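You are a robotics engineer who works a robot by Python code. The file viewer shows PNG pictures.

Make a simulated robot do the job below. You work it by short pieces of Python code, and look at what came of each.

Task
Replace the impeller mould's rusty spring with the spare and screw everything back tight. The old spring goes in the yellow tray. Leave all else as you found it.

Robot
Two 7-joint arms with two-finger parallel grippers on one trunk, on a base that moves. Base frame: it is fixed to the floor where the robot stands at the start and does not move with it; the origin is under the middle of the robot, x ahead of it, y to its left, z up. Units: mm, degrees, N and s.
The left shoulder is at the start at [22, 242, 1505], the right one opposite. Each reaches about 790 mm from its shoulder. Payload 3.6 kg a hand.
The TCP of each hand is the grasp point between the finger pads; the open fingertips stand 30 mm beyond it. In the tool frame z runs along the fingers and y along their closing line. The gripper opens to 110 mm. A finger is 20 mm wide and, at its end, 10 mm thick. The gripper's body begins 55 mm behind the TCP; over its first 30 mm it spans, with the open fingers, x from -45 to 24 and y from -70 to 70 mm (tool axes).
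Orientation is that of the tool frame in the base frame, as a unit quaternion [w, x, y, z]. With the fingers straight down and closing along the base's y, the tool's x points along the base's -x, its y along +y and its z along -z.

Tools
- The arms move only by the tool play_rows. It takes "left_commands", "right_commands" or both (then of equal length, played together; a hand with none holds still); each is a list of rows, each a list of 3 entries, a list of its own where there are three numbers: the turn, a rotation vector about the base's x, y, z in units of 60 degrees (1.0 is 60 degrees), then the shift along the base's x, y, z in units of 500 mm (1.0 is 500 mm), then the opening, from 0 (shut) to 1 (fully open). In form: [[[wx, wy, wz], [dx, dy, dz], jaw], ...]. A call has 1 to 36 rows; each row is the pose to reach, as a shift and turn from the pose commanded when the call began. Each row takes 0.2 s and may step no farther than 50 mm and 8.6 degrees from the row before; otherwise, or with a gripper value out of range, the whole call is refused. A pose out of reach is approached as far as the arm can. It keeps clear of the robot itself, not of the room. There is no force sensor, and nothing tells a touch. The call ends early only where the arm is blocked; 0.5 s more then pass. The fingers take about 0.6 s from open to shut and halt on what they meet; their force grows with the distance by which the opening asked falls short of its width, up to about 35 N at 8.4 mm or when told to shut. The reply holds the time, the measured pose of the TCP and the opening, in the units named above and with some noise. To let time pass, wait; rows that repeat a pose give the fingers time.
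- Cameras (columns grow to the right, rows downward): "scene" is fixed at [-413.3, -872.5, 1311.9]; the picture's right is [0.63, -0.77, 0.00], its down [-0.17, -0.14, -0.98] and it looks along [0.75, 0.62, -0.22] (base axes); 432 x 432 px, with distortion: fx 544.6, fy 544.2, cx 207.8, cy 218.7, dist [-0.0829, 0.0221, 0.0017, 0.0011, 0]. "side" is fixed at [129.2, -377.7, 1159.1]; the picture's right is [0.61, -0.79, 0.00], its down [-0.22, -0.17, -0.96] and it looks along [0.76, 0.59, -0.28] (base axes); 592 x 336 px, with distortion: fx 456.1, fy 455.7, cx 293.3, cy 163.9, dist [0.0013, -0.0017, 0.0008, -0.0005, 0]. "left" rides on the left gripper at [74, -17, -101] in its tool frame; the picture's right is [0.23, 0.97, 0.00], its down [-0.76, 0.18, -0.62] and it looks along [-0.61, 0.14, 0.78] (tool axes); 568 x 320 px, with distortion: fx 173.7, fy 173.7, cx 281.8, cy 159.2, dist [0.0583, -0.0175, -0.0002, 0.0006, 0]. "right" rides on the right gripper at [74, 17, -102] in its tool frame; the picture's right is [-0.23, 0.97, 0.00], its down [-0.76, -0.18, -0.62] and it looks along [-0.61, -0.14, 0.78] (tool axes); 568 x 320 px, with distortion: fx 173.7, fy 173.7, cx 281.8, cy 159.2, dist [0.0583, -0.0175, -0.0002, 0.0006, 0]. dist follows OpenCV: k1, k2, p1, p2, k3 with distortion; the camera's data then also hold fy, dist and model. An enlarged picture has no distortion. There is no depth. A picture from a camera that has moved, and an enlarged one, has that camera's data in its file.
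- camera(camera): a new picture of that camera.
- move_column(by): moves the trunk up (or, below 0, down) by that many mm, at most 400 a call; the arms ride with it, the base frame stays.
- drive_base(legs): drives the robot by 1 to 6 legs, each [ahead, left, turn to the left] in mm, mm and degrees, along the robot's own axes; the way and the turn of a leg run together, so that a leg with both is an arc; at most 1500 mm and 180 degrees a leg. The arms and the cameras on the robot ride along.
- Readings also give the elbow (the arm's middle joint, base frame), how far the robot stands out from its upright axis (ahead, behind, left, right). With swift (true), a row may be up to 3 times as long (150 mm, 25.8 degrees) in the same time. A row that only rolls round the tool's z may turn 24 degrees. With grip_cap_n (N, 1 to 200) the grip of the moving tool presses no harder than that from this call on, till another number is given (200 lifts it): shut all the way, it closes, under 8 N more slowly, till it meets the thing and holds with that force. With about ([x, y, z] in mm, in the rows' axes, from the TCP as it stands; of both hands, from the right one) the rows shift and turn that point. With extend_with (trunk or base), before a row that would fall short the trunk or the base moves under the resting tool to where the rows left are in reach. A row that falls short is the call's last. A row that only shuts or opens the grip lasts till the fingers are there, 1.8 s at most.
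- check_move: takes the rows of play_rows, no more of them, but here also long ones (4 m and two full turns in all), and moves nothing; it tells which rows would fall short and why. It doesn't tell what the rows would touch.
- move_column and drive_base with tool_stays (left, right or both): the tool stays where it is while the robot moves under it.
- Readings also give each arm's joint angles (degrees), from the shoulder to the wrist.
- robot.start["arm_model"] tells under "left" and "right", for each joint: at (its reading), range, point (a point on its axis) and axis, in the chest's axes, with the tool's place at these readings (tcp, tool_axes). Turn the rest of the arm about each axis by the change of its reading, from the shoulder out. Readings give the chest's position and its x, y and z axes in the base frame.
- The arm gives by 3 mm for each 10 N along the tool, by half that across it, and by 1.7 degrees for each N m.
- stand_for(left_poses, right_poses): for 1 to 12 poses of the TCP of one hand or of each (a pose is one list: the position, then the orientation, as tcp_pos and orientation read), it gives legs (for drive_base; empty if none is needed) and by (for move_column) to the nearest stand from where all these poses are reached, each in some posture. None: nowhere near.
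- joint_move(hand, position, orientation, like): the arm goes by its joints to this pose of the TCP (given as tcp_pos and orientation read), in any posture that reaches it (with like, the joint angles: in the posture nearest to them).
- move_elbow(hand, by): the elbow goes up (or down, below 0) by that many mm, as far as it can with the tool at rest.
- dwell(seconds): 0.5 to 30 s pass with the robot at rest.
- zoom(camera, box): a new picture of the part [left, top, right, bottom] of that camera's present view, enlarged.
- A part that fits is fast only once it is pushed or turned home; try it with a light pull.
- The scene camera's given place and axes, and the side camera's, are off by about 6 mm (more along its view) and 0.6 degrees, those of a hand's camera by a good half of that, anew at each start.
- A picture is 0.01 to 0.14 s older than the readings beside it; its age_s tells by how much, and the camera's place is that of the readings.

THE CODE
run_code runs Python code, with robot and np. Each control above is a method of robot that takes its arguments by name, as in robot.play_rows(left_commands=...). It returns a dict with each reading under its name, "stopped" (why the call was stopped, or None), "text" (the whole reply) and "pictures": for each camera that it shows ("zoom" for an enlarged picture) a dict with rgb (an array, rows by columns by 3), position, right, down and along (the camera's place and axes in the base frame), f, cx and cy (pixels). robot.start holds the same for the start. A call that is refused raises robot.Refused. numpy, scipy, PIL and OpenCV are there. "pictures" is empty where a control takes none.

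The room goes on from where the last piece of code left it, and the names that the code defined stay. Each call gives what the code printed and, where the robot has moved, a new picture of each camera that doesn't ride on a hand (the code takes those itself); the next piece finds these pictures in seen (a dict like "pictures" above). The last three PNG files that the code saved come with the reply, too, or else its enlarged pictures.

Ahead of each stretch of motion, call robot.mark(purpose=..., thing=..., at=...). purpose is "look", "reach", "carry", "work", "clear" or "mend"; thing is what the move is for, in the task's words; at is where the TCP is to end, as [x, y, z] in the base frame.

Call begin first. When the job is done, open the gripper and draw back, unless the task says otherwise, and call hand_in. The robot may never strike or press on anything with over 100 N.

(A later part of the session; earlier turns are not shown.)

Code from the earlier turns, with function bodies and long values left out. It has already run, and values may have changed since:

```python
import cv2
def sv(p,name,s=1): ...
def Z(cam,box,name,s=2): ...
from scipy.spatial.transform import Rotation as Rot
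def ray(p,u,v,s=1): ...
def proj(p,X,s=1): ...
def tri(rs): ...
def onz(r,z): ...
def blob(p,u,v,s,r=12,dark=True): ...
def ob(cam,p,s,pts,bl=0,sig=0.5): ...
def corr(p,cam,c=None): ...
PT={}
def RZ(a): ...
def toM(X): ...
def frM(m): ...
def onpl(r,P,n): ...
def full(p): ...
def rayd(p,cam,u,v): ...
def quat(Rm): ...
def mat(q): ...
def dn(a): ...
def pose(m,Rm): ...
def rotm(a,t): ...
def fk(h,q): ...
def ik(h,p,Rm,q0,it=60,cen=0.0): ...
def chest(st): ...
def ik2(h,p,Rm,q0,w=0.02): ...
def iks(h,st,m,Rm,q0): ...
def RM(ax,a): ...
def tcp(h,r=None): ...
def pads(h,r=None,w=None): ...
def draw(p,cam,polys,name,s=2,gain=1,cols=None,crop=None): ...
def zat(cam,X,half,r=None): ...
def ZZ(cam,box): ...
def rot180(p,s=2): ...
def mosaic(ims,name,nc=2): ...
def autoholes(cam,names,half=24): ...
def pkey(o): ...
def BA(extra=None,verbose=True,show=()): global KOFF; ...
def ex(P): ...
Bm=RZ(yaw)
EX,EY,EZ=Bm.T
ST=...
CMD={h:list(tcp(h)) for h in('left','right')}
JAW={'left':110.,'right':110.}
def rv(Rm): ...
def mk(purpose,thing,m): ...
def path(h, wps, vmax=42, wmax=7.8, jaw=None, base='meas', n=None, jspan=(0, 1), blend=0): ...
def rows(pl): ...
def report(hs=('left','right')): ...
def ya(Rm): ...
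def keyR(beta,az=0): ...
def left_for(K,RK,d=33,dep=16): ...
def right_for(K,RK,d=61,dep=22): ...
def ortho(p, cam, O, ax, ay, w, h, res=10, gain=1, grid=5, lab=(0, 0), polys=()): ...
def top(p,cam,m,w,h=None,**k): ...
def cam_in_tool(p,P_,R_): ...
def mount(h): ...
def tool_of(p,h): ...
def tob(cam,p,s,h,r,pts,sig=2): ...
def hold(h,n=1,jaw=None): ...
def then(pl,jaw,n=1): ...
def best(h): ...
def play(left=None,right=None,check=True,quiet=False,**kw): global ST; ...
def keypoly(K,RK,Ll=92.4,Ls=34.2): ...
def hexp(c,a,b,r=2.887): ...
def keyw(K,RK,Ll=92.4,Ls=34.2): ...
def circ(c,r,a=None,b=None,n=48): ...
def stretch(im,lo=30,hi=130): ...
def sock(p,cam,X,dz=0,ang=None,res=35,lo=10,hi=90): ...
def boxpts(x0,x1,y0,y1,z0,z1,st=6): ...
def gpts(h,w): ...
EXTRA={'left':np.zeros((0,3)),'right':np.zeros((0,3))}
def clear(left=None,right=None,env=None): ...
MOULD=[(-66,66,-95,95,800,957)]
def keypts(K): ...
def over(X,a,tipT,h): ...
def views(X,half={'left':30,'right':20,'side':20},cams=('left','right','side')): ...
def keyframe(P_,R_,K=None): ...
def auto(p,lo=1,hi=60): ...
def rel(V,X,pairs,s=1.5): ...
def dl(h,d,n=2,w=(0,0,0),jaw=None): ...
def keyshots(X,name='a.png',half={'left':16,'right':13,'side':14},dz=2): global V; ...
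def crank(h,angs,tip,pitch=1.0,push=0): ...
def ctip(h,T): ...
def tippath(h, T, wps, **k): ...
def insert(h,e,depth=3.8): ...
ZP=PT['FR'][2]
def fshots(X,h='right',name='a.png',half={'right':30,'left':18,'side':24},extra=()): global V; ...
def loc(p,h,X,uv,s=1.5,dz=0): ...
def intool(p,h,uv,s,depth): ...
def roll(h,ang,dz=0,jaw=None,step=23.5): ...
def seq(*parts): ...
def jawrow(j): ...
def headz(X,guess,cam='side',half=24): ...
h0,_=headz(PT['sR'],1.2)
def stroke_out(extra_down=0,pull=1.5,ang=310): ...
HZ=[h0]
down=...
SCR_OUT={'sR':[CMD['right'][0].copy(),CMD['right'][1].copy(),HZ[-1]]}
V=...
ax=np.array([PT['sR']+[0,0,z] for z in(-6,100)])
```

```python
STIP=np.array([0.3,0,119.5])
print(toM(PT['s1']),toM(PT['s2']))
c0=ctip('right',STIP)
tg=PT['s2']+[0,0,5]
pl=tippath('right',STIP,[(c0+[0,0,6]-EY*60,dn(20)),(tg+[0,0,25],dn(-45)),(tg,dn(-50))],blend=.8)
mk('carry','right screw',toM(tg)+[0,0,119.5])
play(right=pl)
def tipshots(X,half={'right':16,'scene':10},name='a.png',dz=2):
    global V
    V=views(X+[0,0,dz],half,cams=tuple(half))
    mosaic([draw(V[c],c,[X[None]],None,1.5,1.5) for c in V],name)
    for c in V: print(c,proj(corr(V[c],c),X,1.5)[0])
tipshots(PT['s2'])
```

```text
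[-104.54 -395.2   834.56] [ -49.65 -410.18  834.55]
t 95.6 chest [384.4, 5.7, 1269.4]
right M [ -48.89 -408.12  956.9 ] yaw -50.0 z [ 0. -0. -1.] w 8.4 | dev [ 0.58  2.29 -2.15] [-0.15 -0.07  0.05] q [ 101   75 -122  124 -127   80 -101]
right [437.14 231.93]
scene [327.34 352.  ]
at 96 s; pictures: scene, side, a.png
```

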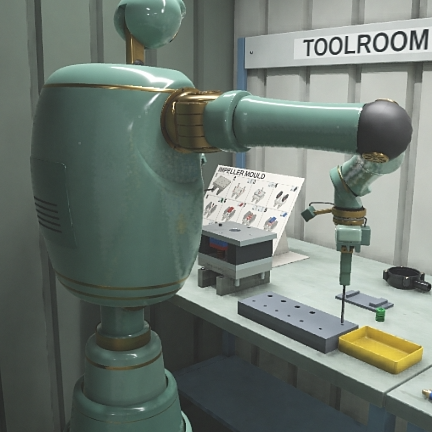

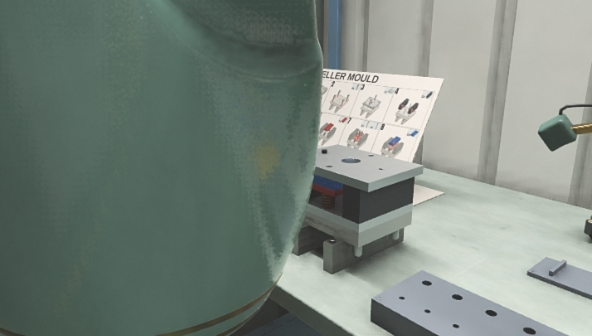

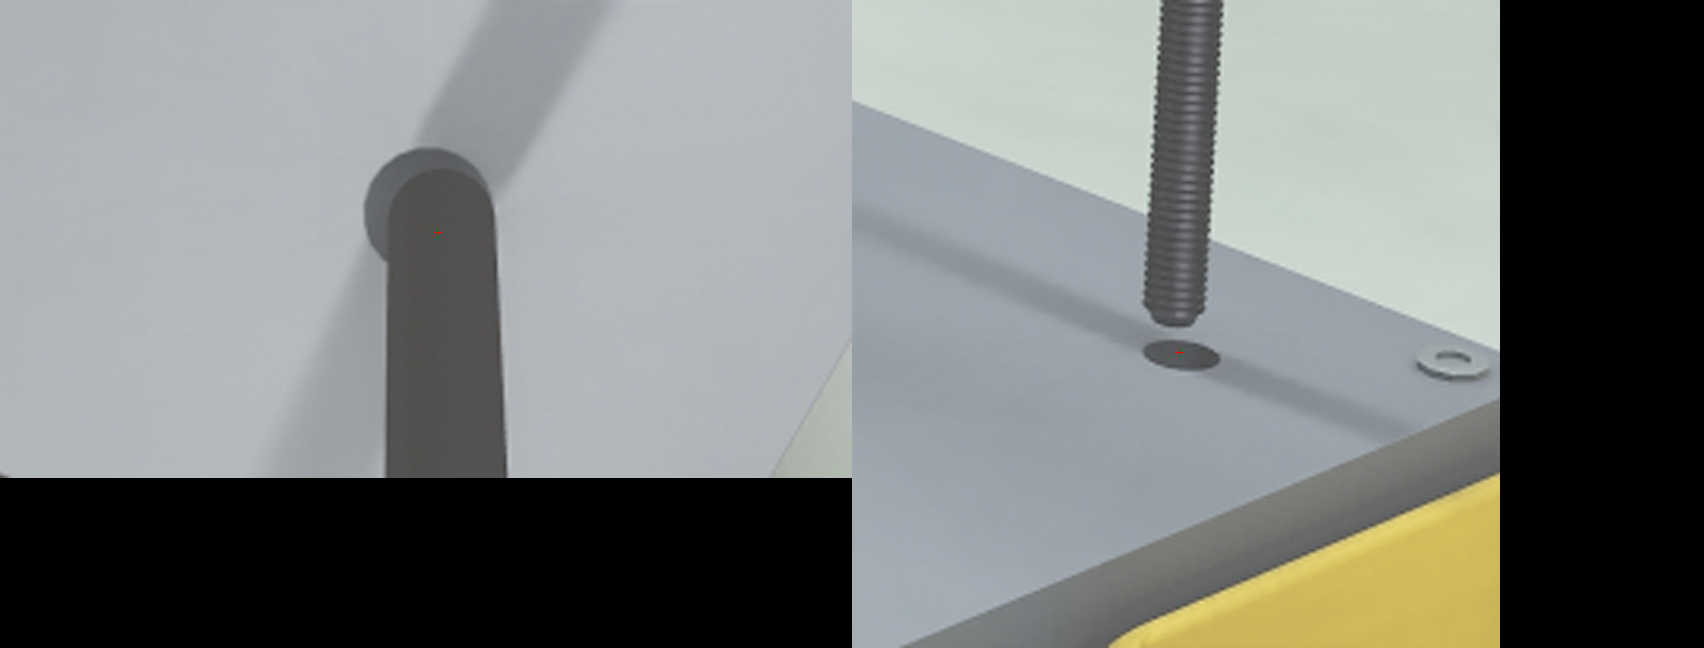

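```python
T,res=rel(V,PT['s2'],{'right':((428,211),(441,222)),'scene':((330,355),(322,306))}); e=Bm.T@(T-PT['s2']); print(e,res)
ht=e[2]-1.2
d0=Bm@np.array([-e[0],-e[1],0]); zs_=[0,3,7,13,20,ht+22,ht+26]
play(right=[(d0+[0,0,-z],np.zeros(3),0) for z in zs_])
V={'scene':zat('scene',PT['s2']+[0,0,35],20),'right':zat('right',PT['s2']+[0,0,35],50)}
ax=np.array([PT['s2']+[0,0,z] for z in(0,96-26)])
mosaic([draw(V[c],c,[ax,circ(ax[1],5)],None,1.5,1.4) for c in V],'a.png')
```

```text
[0.11 1.27 4.59] [0.07, 0.07]
t 97.3 chest [384.4, 5.5, 1269.4]
right M [ -49.99 -411.62  928.6 ] yaw -49.8 z [-0. -0. -1.] w 8.4 | dev [-0.42  0.06 -1.07] [-0.11  0.04  0.21] q [  96   74 -123  122 -128   75  -99]
at 97 s; pictures: scene, side, a.png
```

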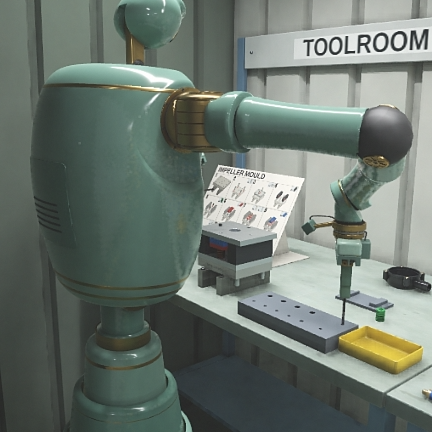

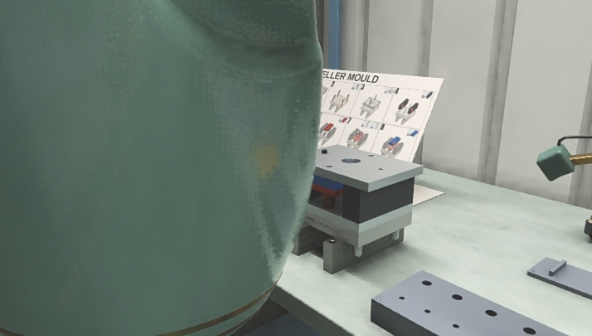

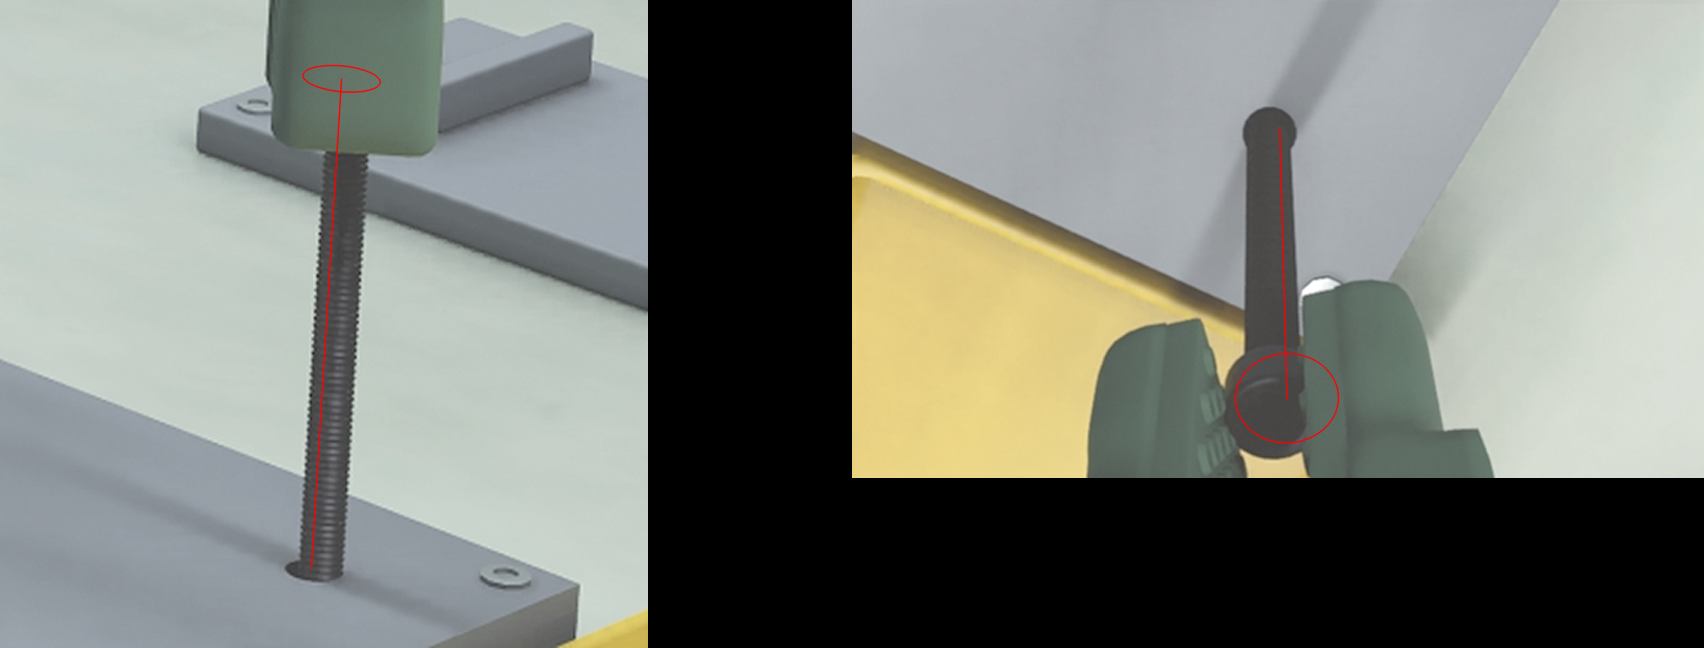

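```python
play(right=dl('right',[-.6,.8,-5.5],2))
V={'scene':zat('scene',PT['s2']+[0,0,35],20),'right':zat('right',PT['s2']+[0,0,35],50)}
ax=np.array([PT['s2']+[0,0,z] for z in(0,96-31.5)])
mosaic([draw(V[c],c,[ax,circ(ax[1],5)],None,1.5,1.4) for c in V],'a.png')
```

```text
t 98.1 chest [384.3, 5.5, 1269.4]
right M [ -50.9 -411.2  924.6] yaw -49.8 z [-0. -0. -1.] w 8.4 | dev [-0.72 -0.32  0.43] [-0.11  0.04  0.21] q [  95   73 -123  121 -129   74  -98]
at 98 s; pictures: scene, side, a.png
```

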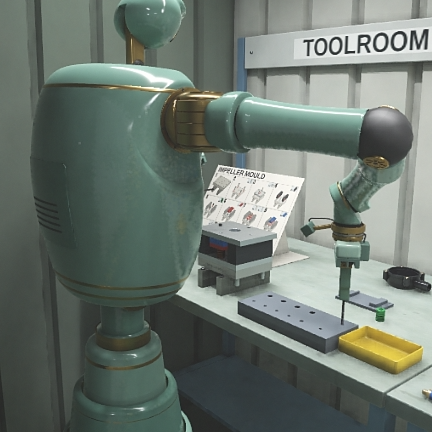

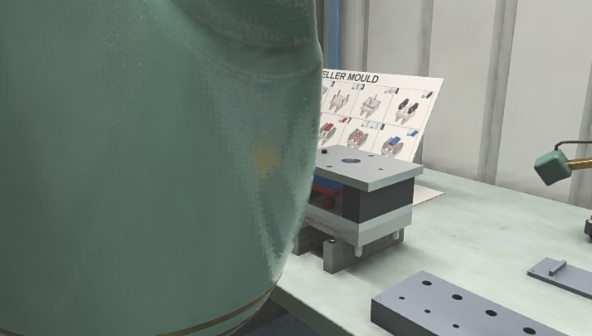

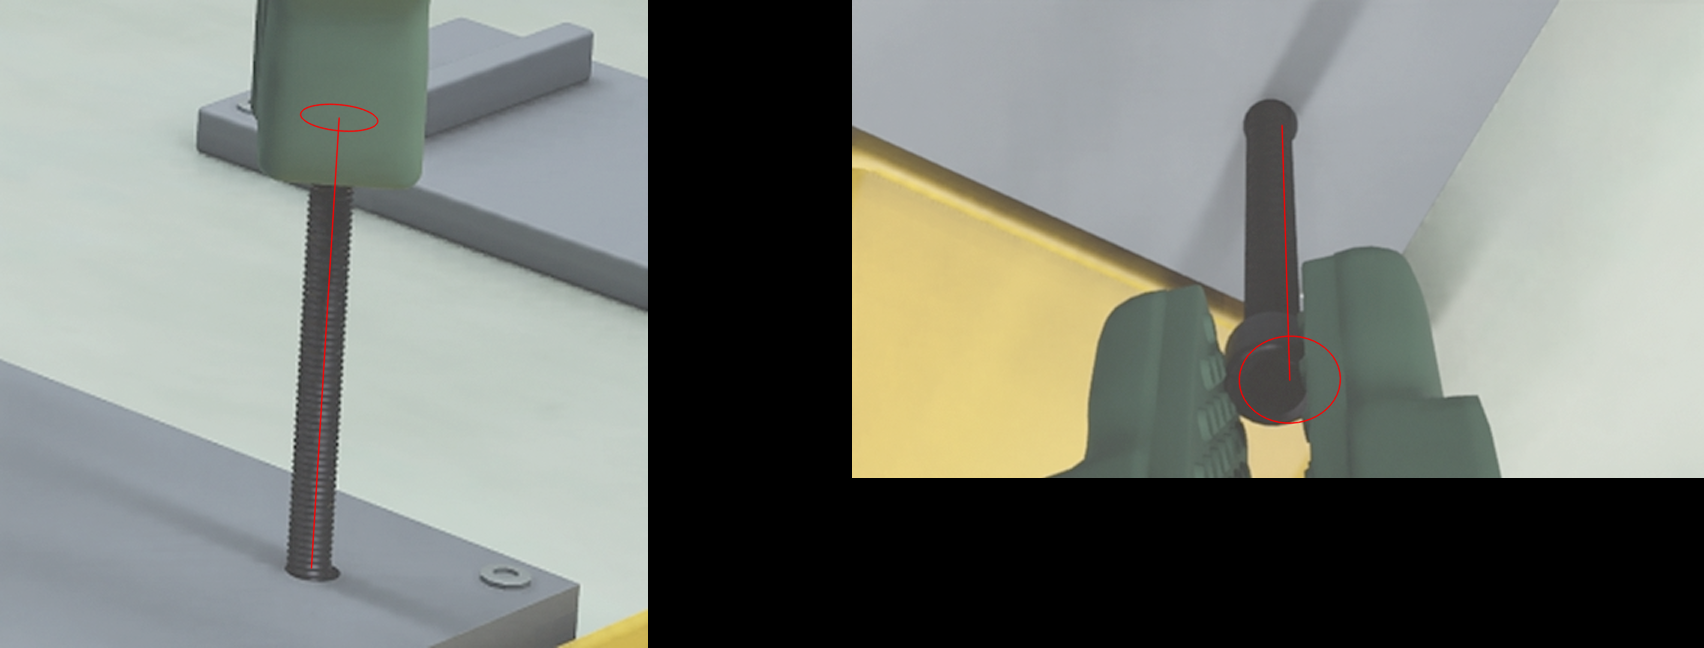

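```python
RACKED={'s2':[CMD['right'][0].copy(),CMD['right'][1].copy()]}
mk('clear','right screw',toM(CMD['right'][0])+[0,0,25])
def chain(h,first,wps,T=None,**k):
    # rows 'first', then a path from where they end
    sv_=CMD[h]; j_=JAW[h]; d0,w0,j0=first[-1]; R0=Rot.from_rotvec(np.radians(w0)).as_matrix()
    CMD[h]=[sv_[0]+d0,R0@sv_[1]]; JAW[h]=j0
    try: p2=path(h,wps,base='cmd',**k) if T is None else tippath(h,T,wps,**k)
    finally: CMD[h]=sv_; JAW[h]=j_
    return list(first)+[(d0+d,rv(Rot.from_rotvec(np.radians(w)).as_matrix()@R0),j) for d,w,j in p2]
play(right=jawrow(22)+[(np.array([0,0,14.]),np.zeros(3),22)],quiet=True)
tg=PT['sL']*[1,1,0]+[0,0,ZP+33.5]
pl=path('right',[(CMD['right'][0]+[0,0,25]+EY*15,dn(-55)),(frM([-15,-160,1022]),dn(-105)),(tg+[0,0,28],dn(-150))],base='cmd',blend=1)
pl+=[(pl[-1][0]+[0,0,-z],pl[-1][1],22) for z in (14,24,28)]
clear(None,pl,MOULD)
mk('reach','left screw',toM(tg))
play(right=pl)
fshots(PT['sL']+[0,0,.3],half={'right':30,'left':30,'side':24})
```

```text
hands [489, 450, 410, 372, 338, 305, 269, 235, 202, 170, 140, 113, 79, 61, 62, 65, 66]
room [106, 106, 106, 106, 106, 106, 79, 48, 34, 33, 32, 32, 31, 31, 17, 7, 3]
t 102.8 chest [384.6, 5.8, 1268.9]
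right M [  0.95  63.84 990.7 ] yaw -149.9 z [ 0.   -0.01 -1.  ] w 22.3 | dev [0.23 1.   1.1 ] [-0.28 -0.23  0.1 ] q [  85  -10  -95   77 -131  102   26]
tcp by picture - X [-0.79  0.91 28.25] yaw -149.86
at 103 s; pictures: scene, side, a.png
```

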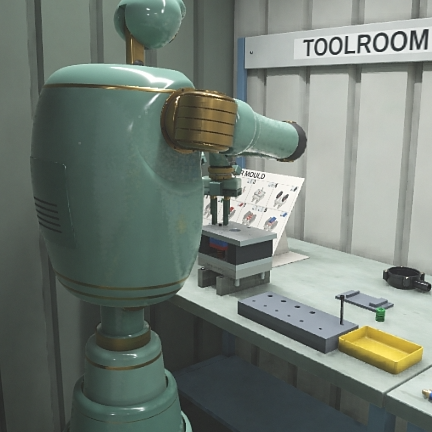

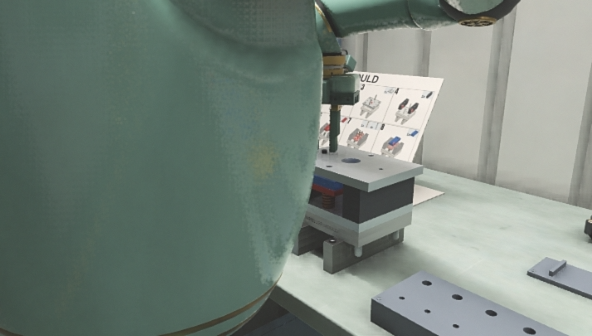

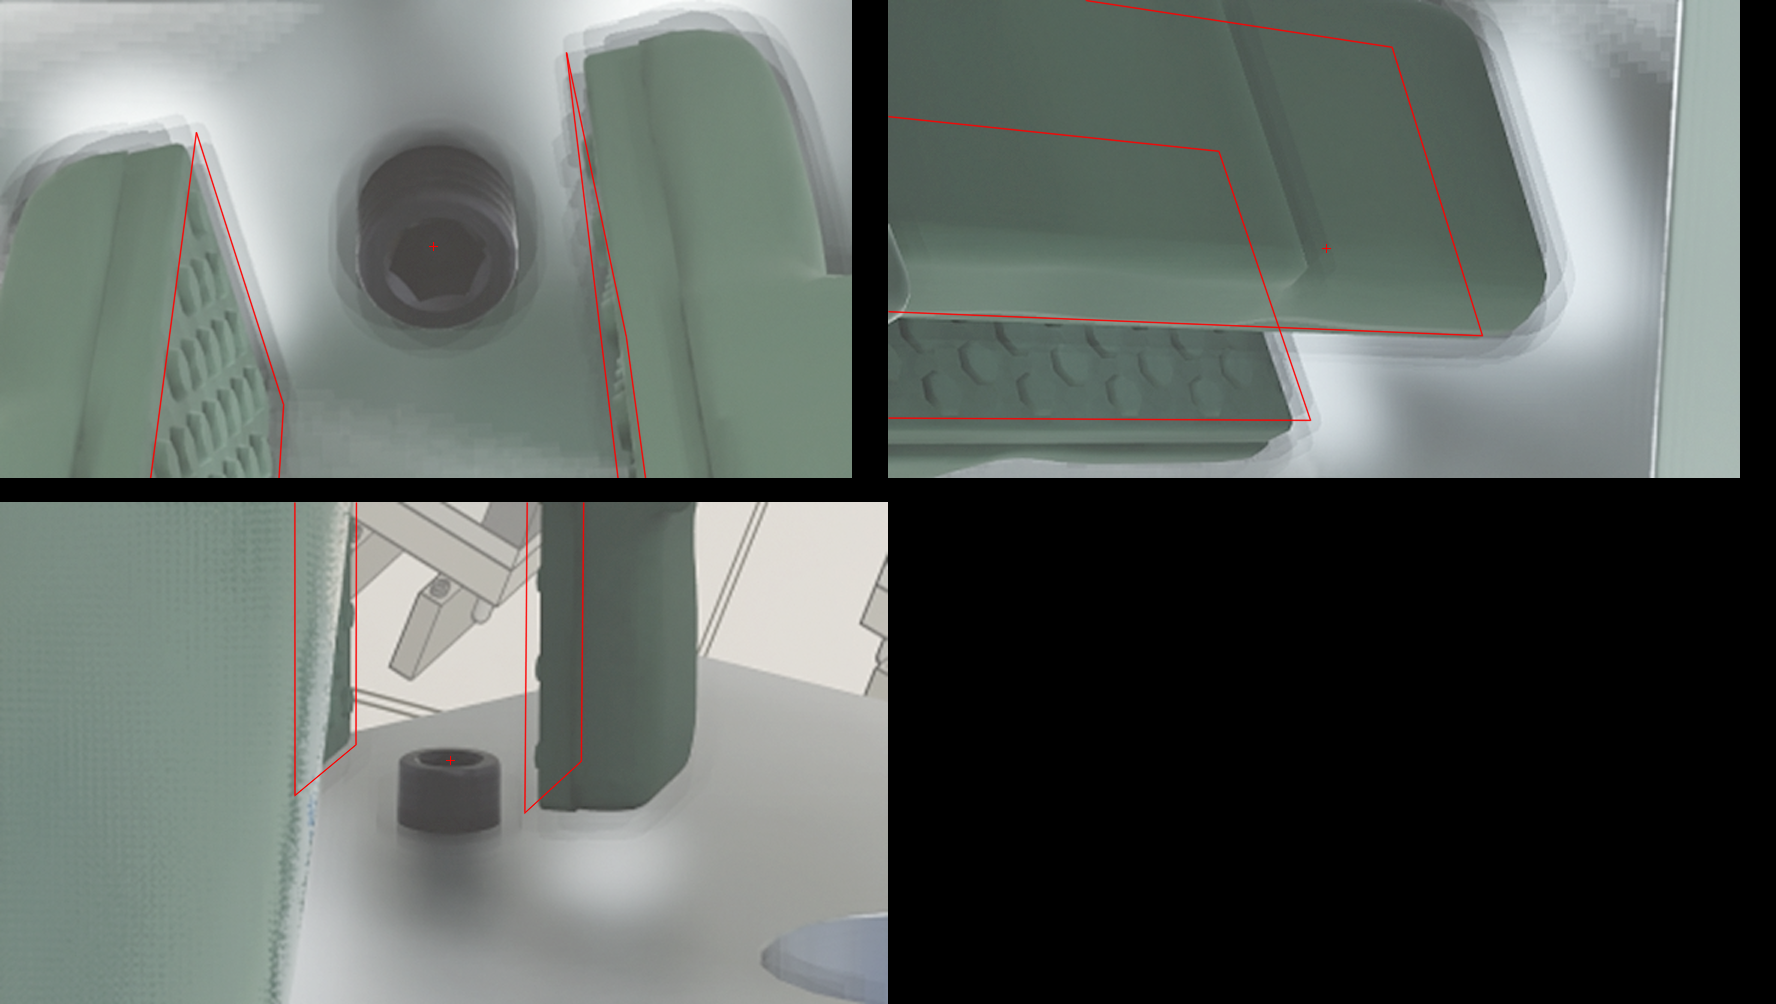

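```python
e=loc(V['right'],'right',PT['sL']+[0,0,.3],(437,263),dz=.3); print(e)
pl=seq(dl('right',[-e[0],-e[1],-3.7],1,jaw=17),jawrow(0),roll('right',192,dz=.53,jaw=0))
clear(None,pl+seq([pl[-1]],roll('right',-335))[1:],MOULD)
mk('work','left screw',toM(CMD['right'][0]))
ok=play(right=pl)
print([l for l in ST['text'].split('\n') if 'allow' in l])
h0,_=headz(PT['sL'],.8); HL=[h0]; print(h0)
fshots(PT['sL']+[0,0,h0],half={'right':30,'side':24})
```

```text
[ 0.43  1.53 28.55]
hands [68, 68, 53, 31, 24, 25, 61, 66, 65, 67, 67, 67, 66, 66, 59, 23, 25, 33, 58, 66, 68, 65, 67, 74, 84, 78]
room [0, 0, 0, 0, 0, 0, 0, 0, 0, 0, 0, 0, 0, 0, 0, 0, 0, 0, 0, 0, 0, 0, 0, 0, 0, 0]
t 105.7 chest [384.2, 5.8, 1269.1]
right M [ -0.63  62.59 987.5 ] yaw 41.9 z [-0.  0. -1.] w 8.5 | dev [-0.92  1.29  1.07] [ 0.1   0.05 -0.07] q [  98  -12 -111   77 -105   82 -158]
["right joints allow a turn about the tool's z of: [350.0, -10.0]"]
1.099999999999877
tcp by picture - X [-2.47 -2.07 25.88] yaw 41.99
at 106 s; pictures: scene, side, a.png
```

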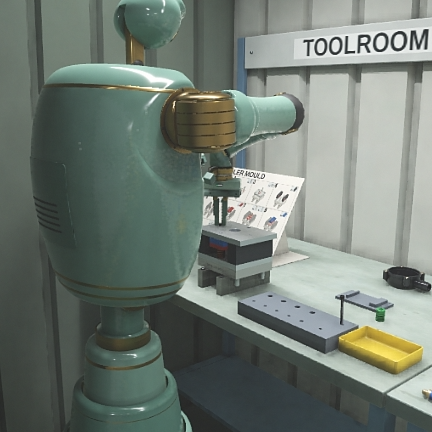

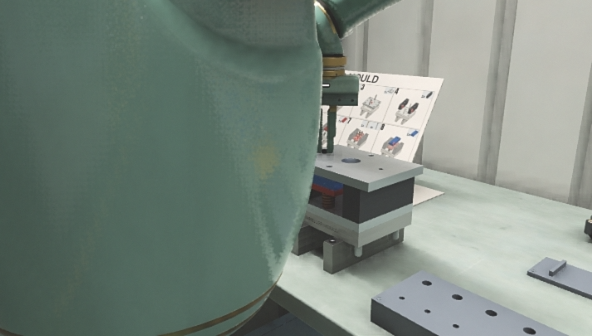

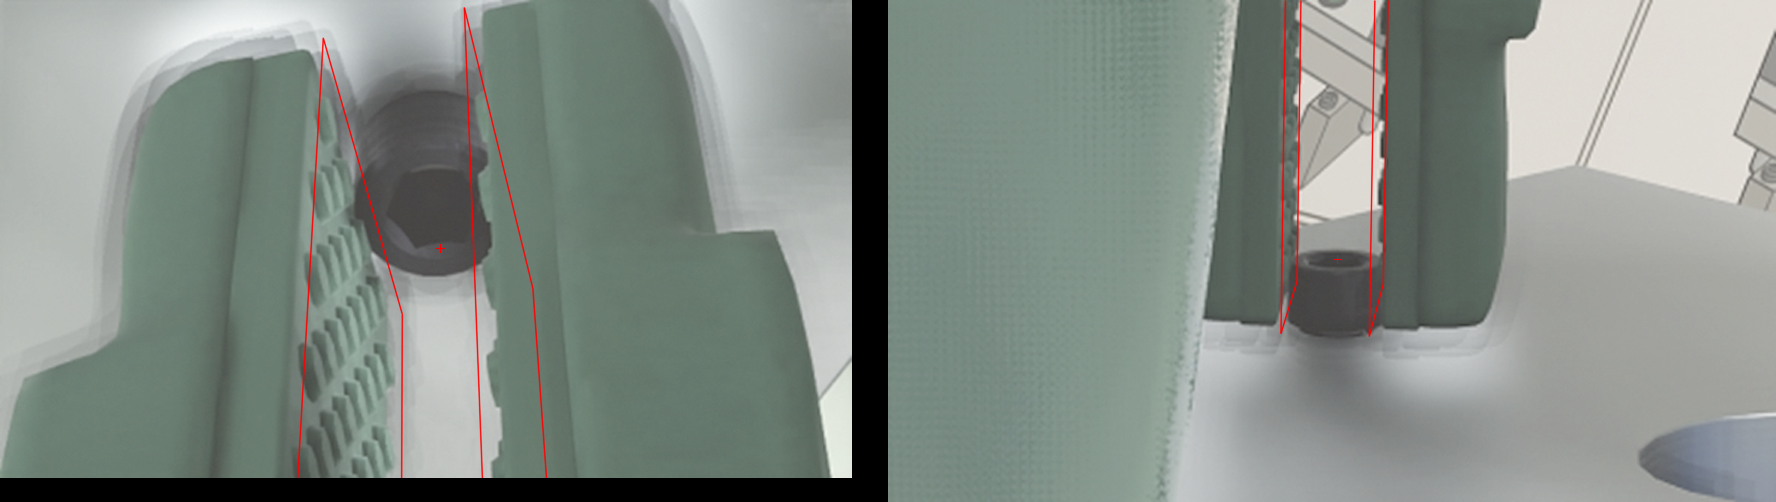

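```python
for k in range(6):
    pl=stroke_out(.9 if k==0 else 1.5,ang=335)
    if k==0: pl=[(d+Bm@np.array([.3,.7,0])*min(1,i/4),w,j) for i,(d,w,j) in enumerate(pl)]
    ok=play(right=pl,quiet=True)
    h1,z=headz(PT['sL'],HL[-1]+1); HL.append(h1); print(ok,ST['time'],'head',round(h1,2),'w',ST['right_width'],Bm.T@(tcp('right')[0]-CMD['right'][0]))
    if not ok or not .55<HL[-1]-HL[-2]<1.35: break
fshots(PT['sL']+[0,0,HL[-1]],half={'right':30,'side':24})
```

```text
True 113.2 head 2.0 w 8.4 [-1.95  1.15 -2.26]
True 120.6 head 2.95 w 8.7 [-1.97  1.25 -2.79]
True 128.3 head 3.85 w 8.4 [ 0.79 -0.22 -2.02]
True 135.9 head 4.65 w 8.5 [ 1.12  0.16 -2.45]
True 143.8 head 7.2 w 8.5 [-1.43  0.65 -1.28]
tcp by picture - X [-0.06 -1.56 23.19] yaw 41.99
at 144 s; pictures: scene, side, a.png
```

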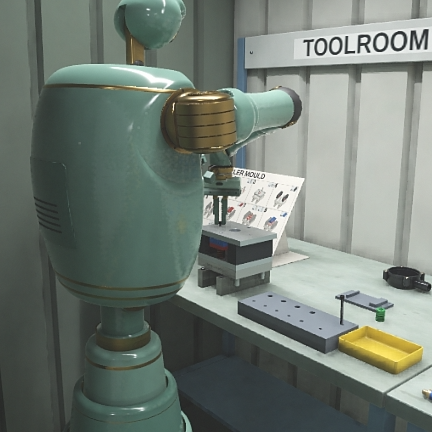

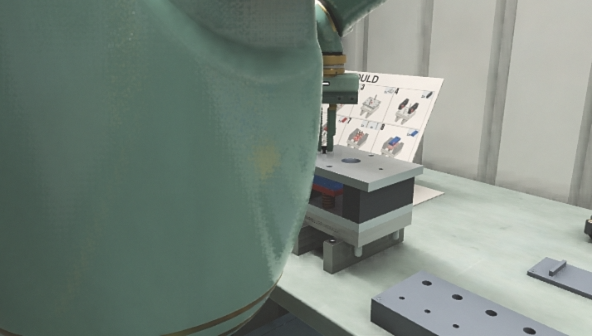

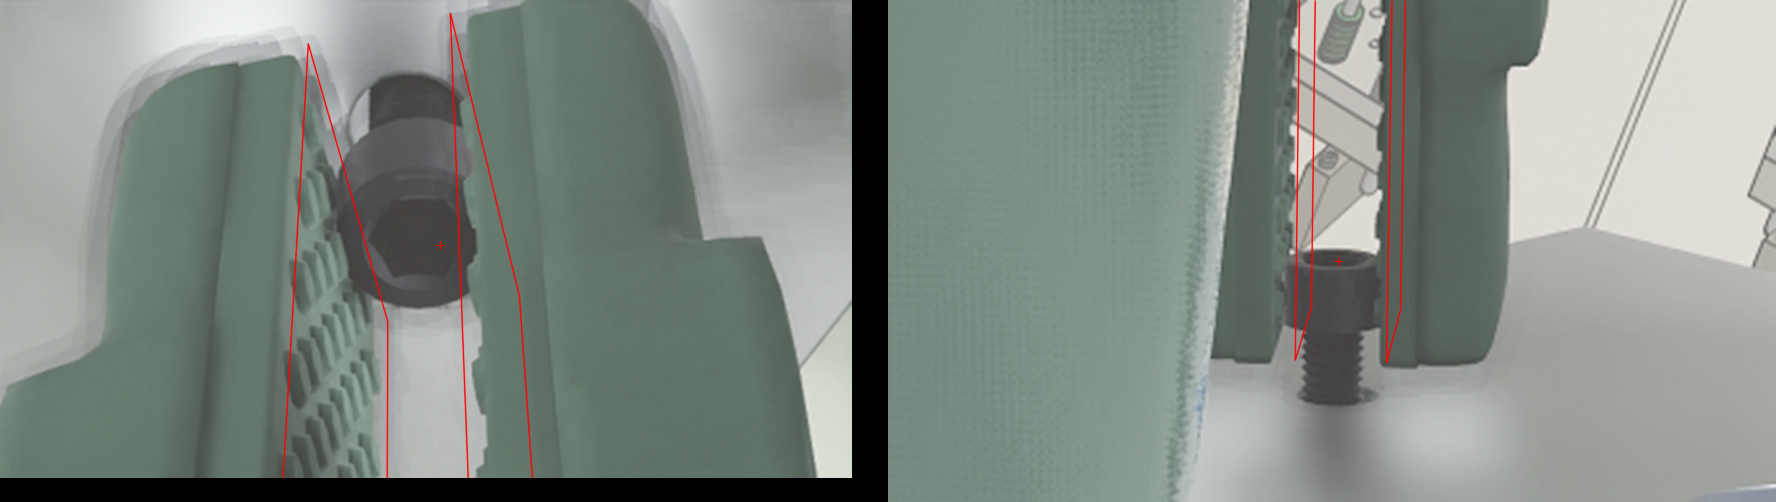

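```python
SCR_OUT['sL']=[CMD['right'][0].copy(),CMD['right'][1].copy(),HL[-1]]
STIP=np.array([0.3,0,117.8])
first=path('right',[(CMD['right'][0]+Bm@[.3,-.4,96],CMD['right'][1])],base='cmd',vmax=24)
c0=ctip('right',STIP)+first[-1][0]
tg=PT['s1']+Bm@[0,-.6,5.5]
pl=chain('right',first,[(c0+Bm@[-25,-190,8],dn(0)),(tg+[0,0,24],dn(-50))],T=STIP,blend=.8)
pl+=[(pl[-1][0]+[0,0,-z],pl[-1][1],0) for z in (12,21,24)]
EXTRA['right']=np.linspace([0,0,22],STIP,20)
clear(None,pl,MOULD+[(-137,-28,-420,-166,800,834.5),(-55,-45,-415,-405,800,901)])
mk('carry','left screw',toM(tg)+[0,0,118])
play(right=pl)
tipshots(PT['s1'])
```

```text
hands [66, 66, 71, 71, 72, 73, 88, 116, 148, 181, 216, 252, 290, 326, 361, 397, 434, 461, 490, 503, 504, 504, 504]
room [0, 0, 0, 0, 4, 13, 14, 15, 17, 18, 19, 37, 69, 105, 98, 82, 67, 52, 36, 30, 18, 9, 6]
t 148.7 chest [384.5, 4.9, 1270.4]
right M [-104.16 -395.87  957.6 ] yaw -49.9 z [-0.  0. -1.] w 8.4 | dev [ 0.19  0.16 -0.26] [0.18 0.18 0.11] q [  99   81 -123  136 -135   82  -96]
right [436.57 227.48]
scene [327.33 360.94]
at 149 s; pictures: scene, side, a.png
```

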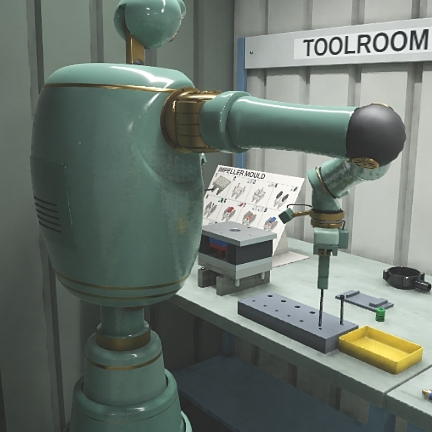

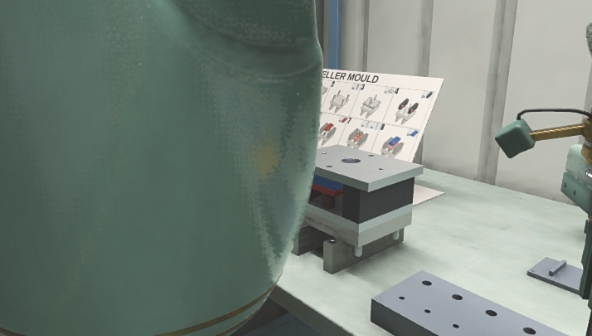

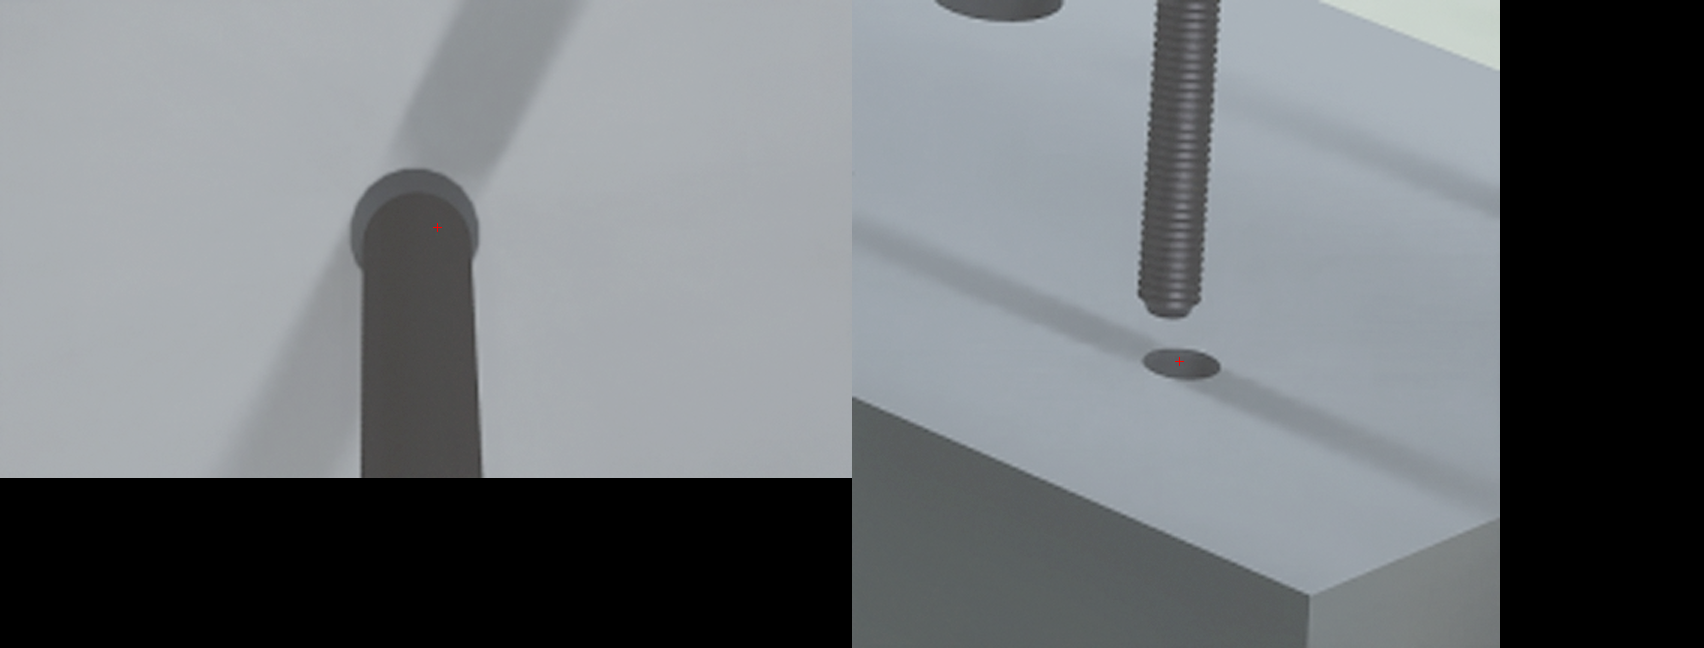

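```python
T,res=rel(V,PT['s1'],{'right':((415,232),(417,246)),'scene':((329.5,364),(317,297))}); e=Bm.T@(T-PT['s1']); print(e,res)
ht=e[2]-1.2; d0=Bm@np.array([-e[0],-e[1],0])*.8
play(right=[(d0+[0,0,-z],np.zeros(3),0) for z in [1,4,9,16,24,ht+26,ht+30]])
V={'scene':zat('scene',PT['s1']+[0,0,35],24),'right':zat('right',PT['s1']+[0,0,35],50)}
ax=np.array([PT['s1']+[0,0,z] for z in(0,96-30)]); ax2=np.array([PT['s2']+[0,0,z] for z in(0,96-30)])
mosaic([draw(V[c],c,[ax,circ(ax[1],5),ax2,circ(ax2[1],5)],None,1.5,1.4) for c in V],'a.png')
```

```text
[-0.62  1.33  6.48] [0.04, 0.04]
t 150.4 chest [384.4, 4.9, 1270.4]
right M [-104.72 -397.11  923.1 ] yaw -49.9 z [-0.  0. -1.] w 8.4 | dev [-0.87 -0.01  0.53] [0.18 0.18 0.11] q [  93   78 -125  132 -137   75  -92]
at 150 s; pictures: scene, side, a.png
```

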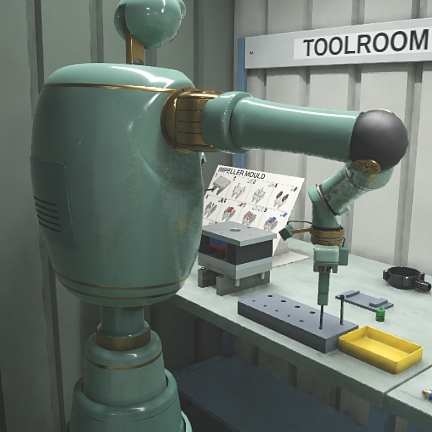

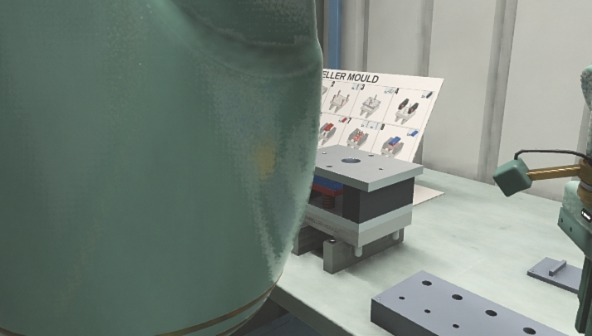

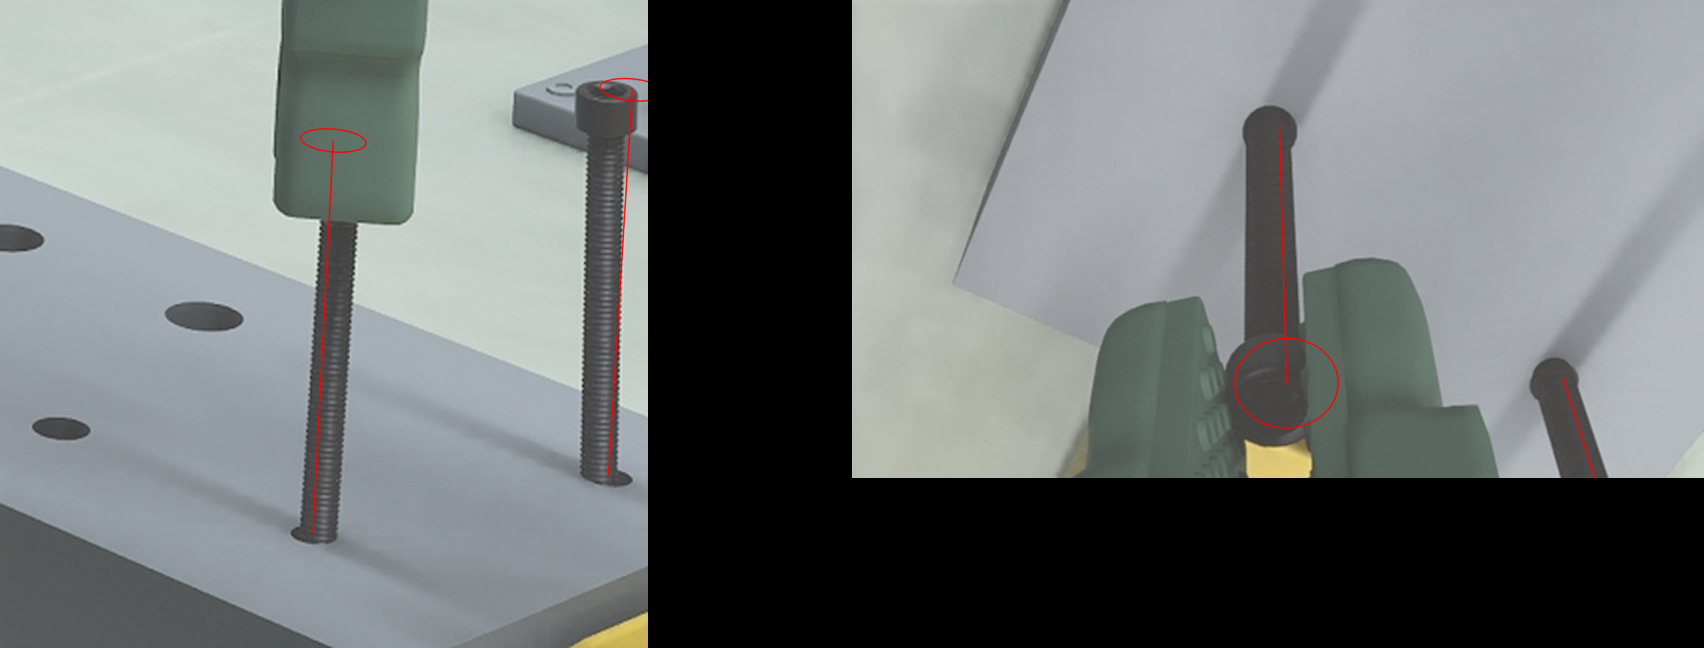

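```python
RACKED['s1']=[CMD['right'][0].copy(),CMD['right'][1].copy()]; EXTRA['right']=np.zeros((0,3))
mk('clear','left screw',toM(CMD['right'][0])+[0,0,18])
play(right=jawrow(22)+[(np.array([0,0,18.]),np.zeros(3),22)],quiet=True)
PC=(PT['FR']+PT['BL'])/2; print(toM(PC))
tg=PC+Bm@[0,-53.75,30+5]
pl=path('right',[(CMD['right'][0]+[0,0,25]+EY*15,dn(-45)),(frM([-25,-190,1012]),dn(-10)),(tg+[0,0,20],dn(0))],base='cmd',blend=1,jaw=97.5,jspan=(.2,.9))
pl+=[(pl[-1][0]+[0,0,-z],pl[-1][1],97.5) for z in (13,20)]
ENV=MOULD+[(-137,-26,-420,-166,800,834.5),(-58,-42,-418,-402,800,901),(-113,-97,-403,-387,800,901)]
clear(None,pl,ENV)
mk('reach','top plate',toM(tg))
play(right=pl)
V={'right':zat('right',PC+Bm@[0,-50,0],110),'side':zat('side',PC+Bm@[0,-50,10],55),'left':zat('left',PC+Bm@[0,-20,10],50)}
P_,R_=tool_of(V['right'],'right'); r_={'right_tcp_pos':P_,'right_orientation':quat(R_),'right_width':ST['right_width']}
def rect(c,hx,hy,Rm=None):
    Rm=Bm if Rm is None else Rm
    return np.array([c+Rm@[x*hx,y*hy,0] for x,y in((-1,-1),(1,-1),(1,1),(-1,1),(-1,-1))])
mosaic([draw(V[c],c,pads('right',r_)+[circ(PC,16),rect(PC,66,95)],None,1.5,1.2) for c in V],'a.png'); print(Bm.T@(P_-PC))
```

```text
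[  0.78  -0.32 956.09]
hands [498, 473, 446, 412, 376, 341, 306, 270, 232, 194, 177, 178, 178]
room [26, 41, 65, 94, 106, 84, 48, 25, 24, 24, 24, 11, 4]
t 154.6 chest [384.5, 5.2, 1270.4]
right M [ -0.31 -52.88 989.1 ] yaw -0.1 z [ 0. -0. -1.] w 97.0 | dev [-1.08  1.19 -1.99] [-0.11 -0.01 -0.13] q [  96   10 -108  100 -117   87 -115]
[ -0.32 -53.88  34.72]
at 155 s; pictures: scene, side, a.png
```

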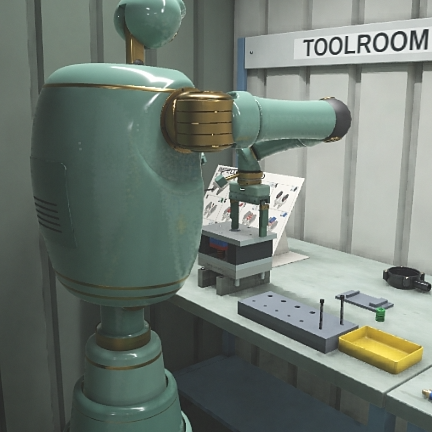

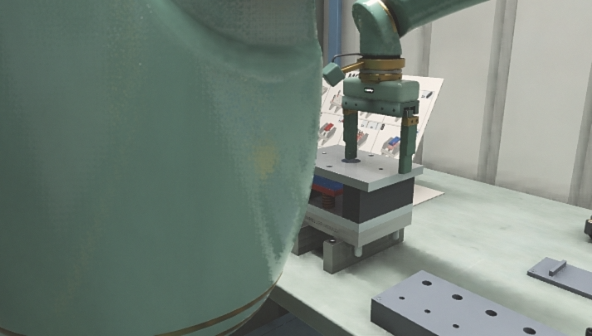

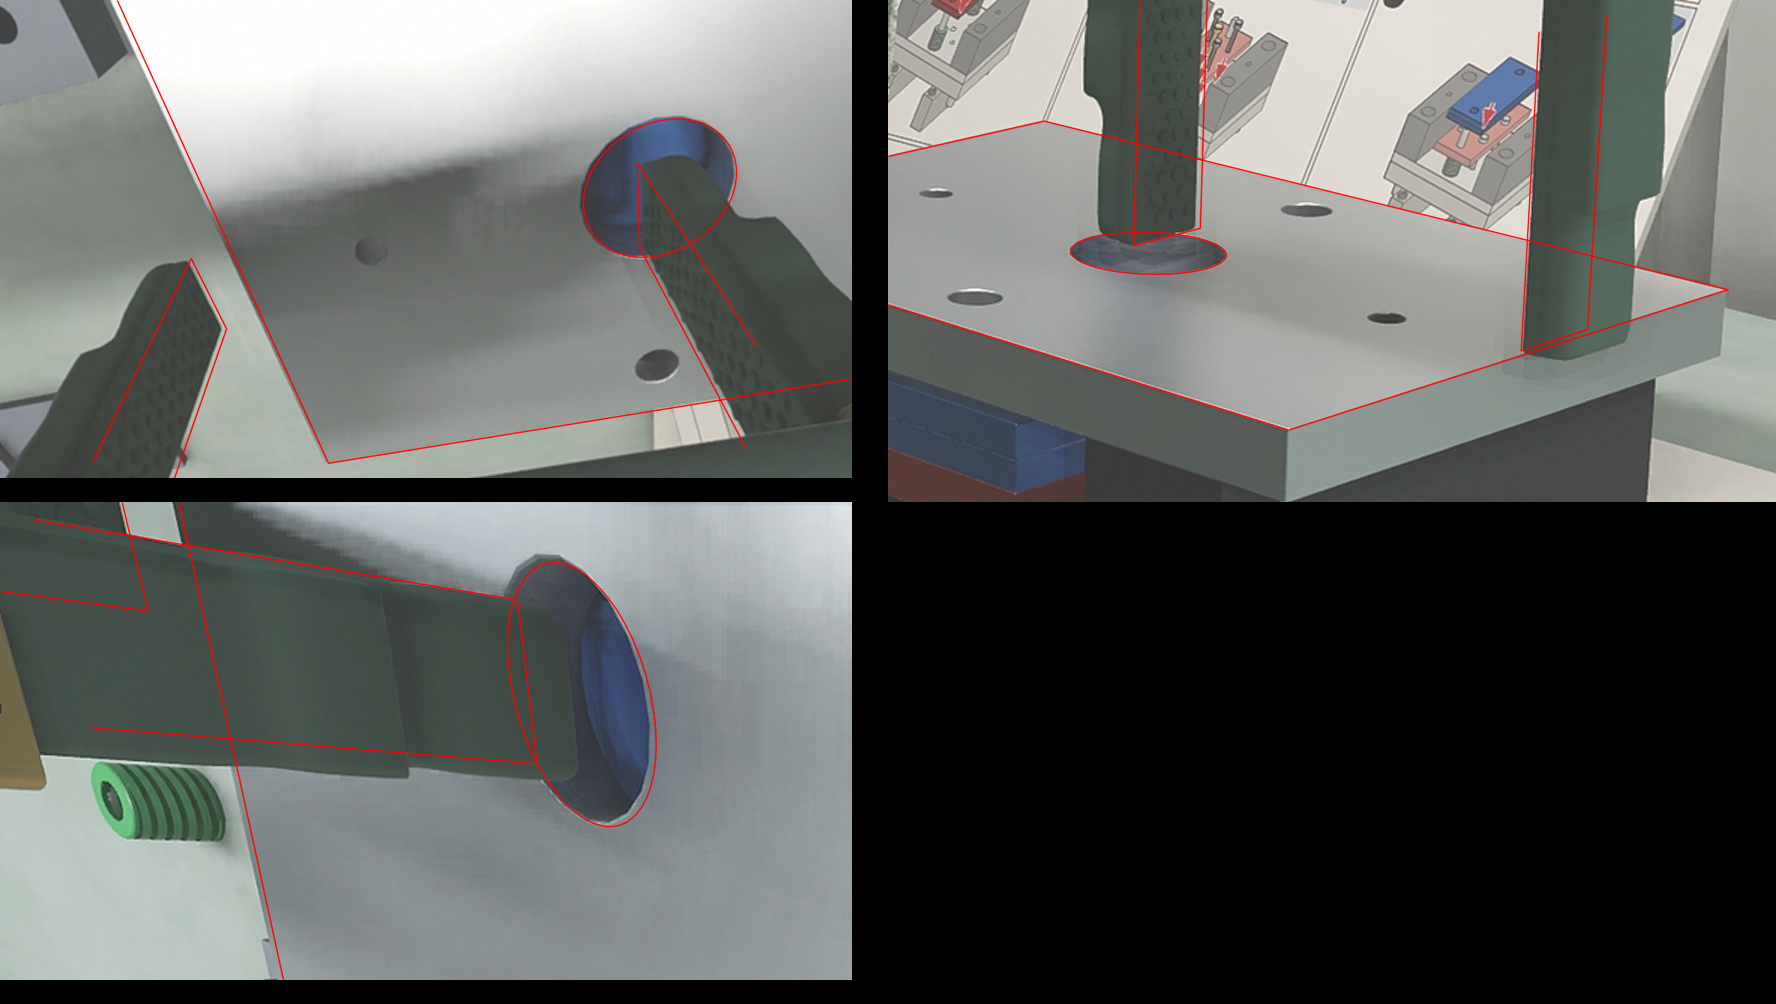

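```python
mk('reach','top plate',toM(CMD['right'][0])+[0,0,-17])
play(right=then(dl('right',[.5,-.2,-17.2],3,jaw=94),0))
PLATEGRIP=[CMD['right'][0].copy(),CMD['right'][1].copy()]
ZG0=zat('right',PC+Bm@[0,-50,0],110)
mk('carry','top plate',toM(CMD['right'][0])+[0,0,9])
play(right=dl('right',[0,0,9],3))
V={'right':zat('right',PC+Bm@[0,-50,0],110),'side':zat('side',PC+Bm@[0,-10,0],70),'left':zat('left',PC+Bm@[0,20,0],130),'scene':zat('scene',PC,45)}
mosaic([draw(V[c],c,[circ(PC,16),rect(PC,66,95)],None,1.5 if c!='scene' else 1.15,1.2) for c in V],'a.png')
```

```text
t 156.9 chest [384.3, 4.5, 1270.4]
right M [  0.68 -55.13 973.6 ] yaw -0.3 z [-0.   -0.01 -1.  ] w 79.0 | dev [-0.6  -0.85 -0.29] [-0.35  0.08 -0.26] q [  94    9 -109   99 -118   85 -115]
t 157.8 chest [385.3, 4.8, 1270.4]
right M [  1.8  -54.18 977.5 ] yaw -0.3 z [-0.01 -0.02 -1.  ] w 79.0 | dev [ 0.53  0.1  -5.39] [-0.97  0.48 -0.26] q [  95    9 -109   99 -118   86 -115]
at 158 s; pictures: scene, side, a.png
```

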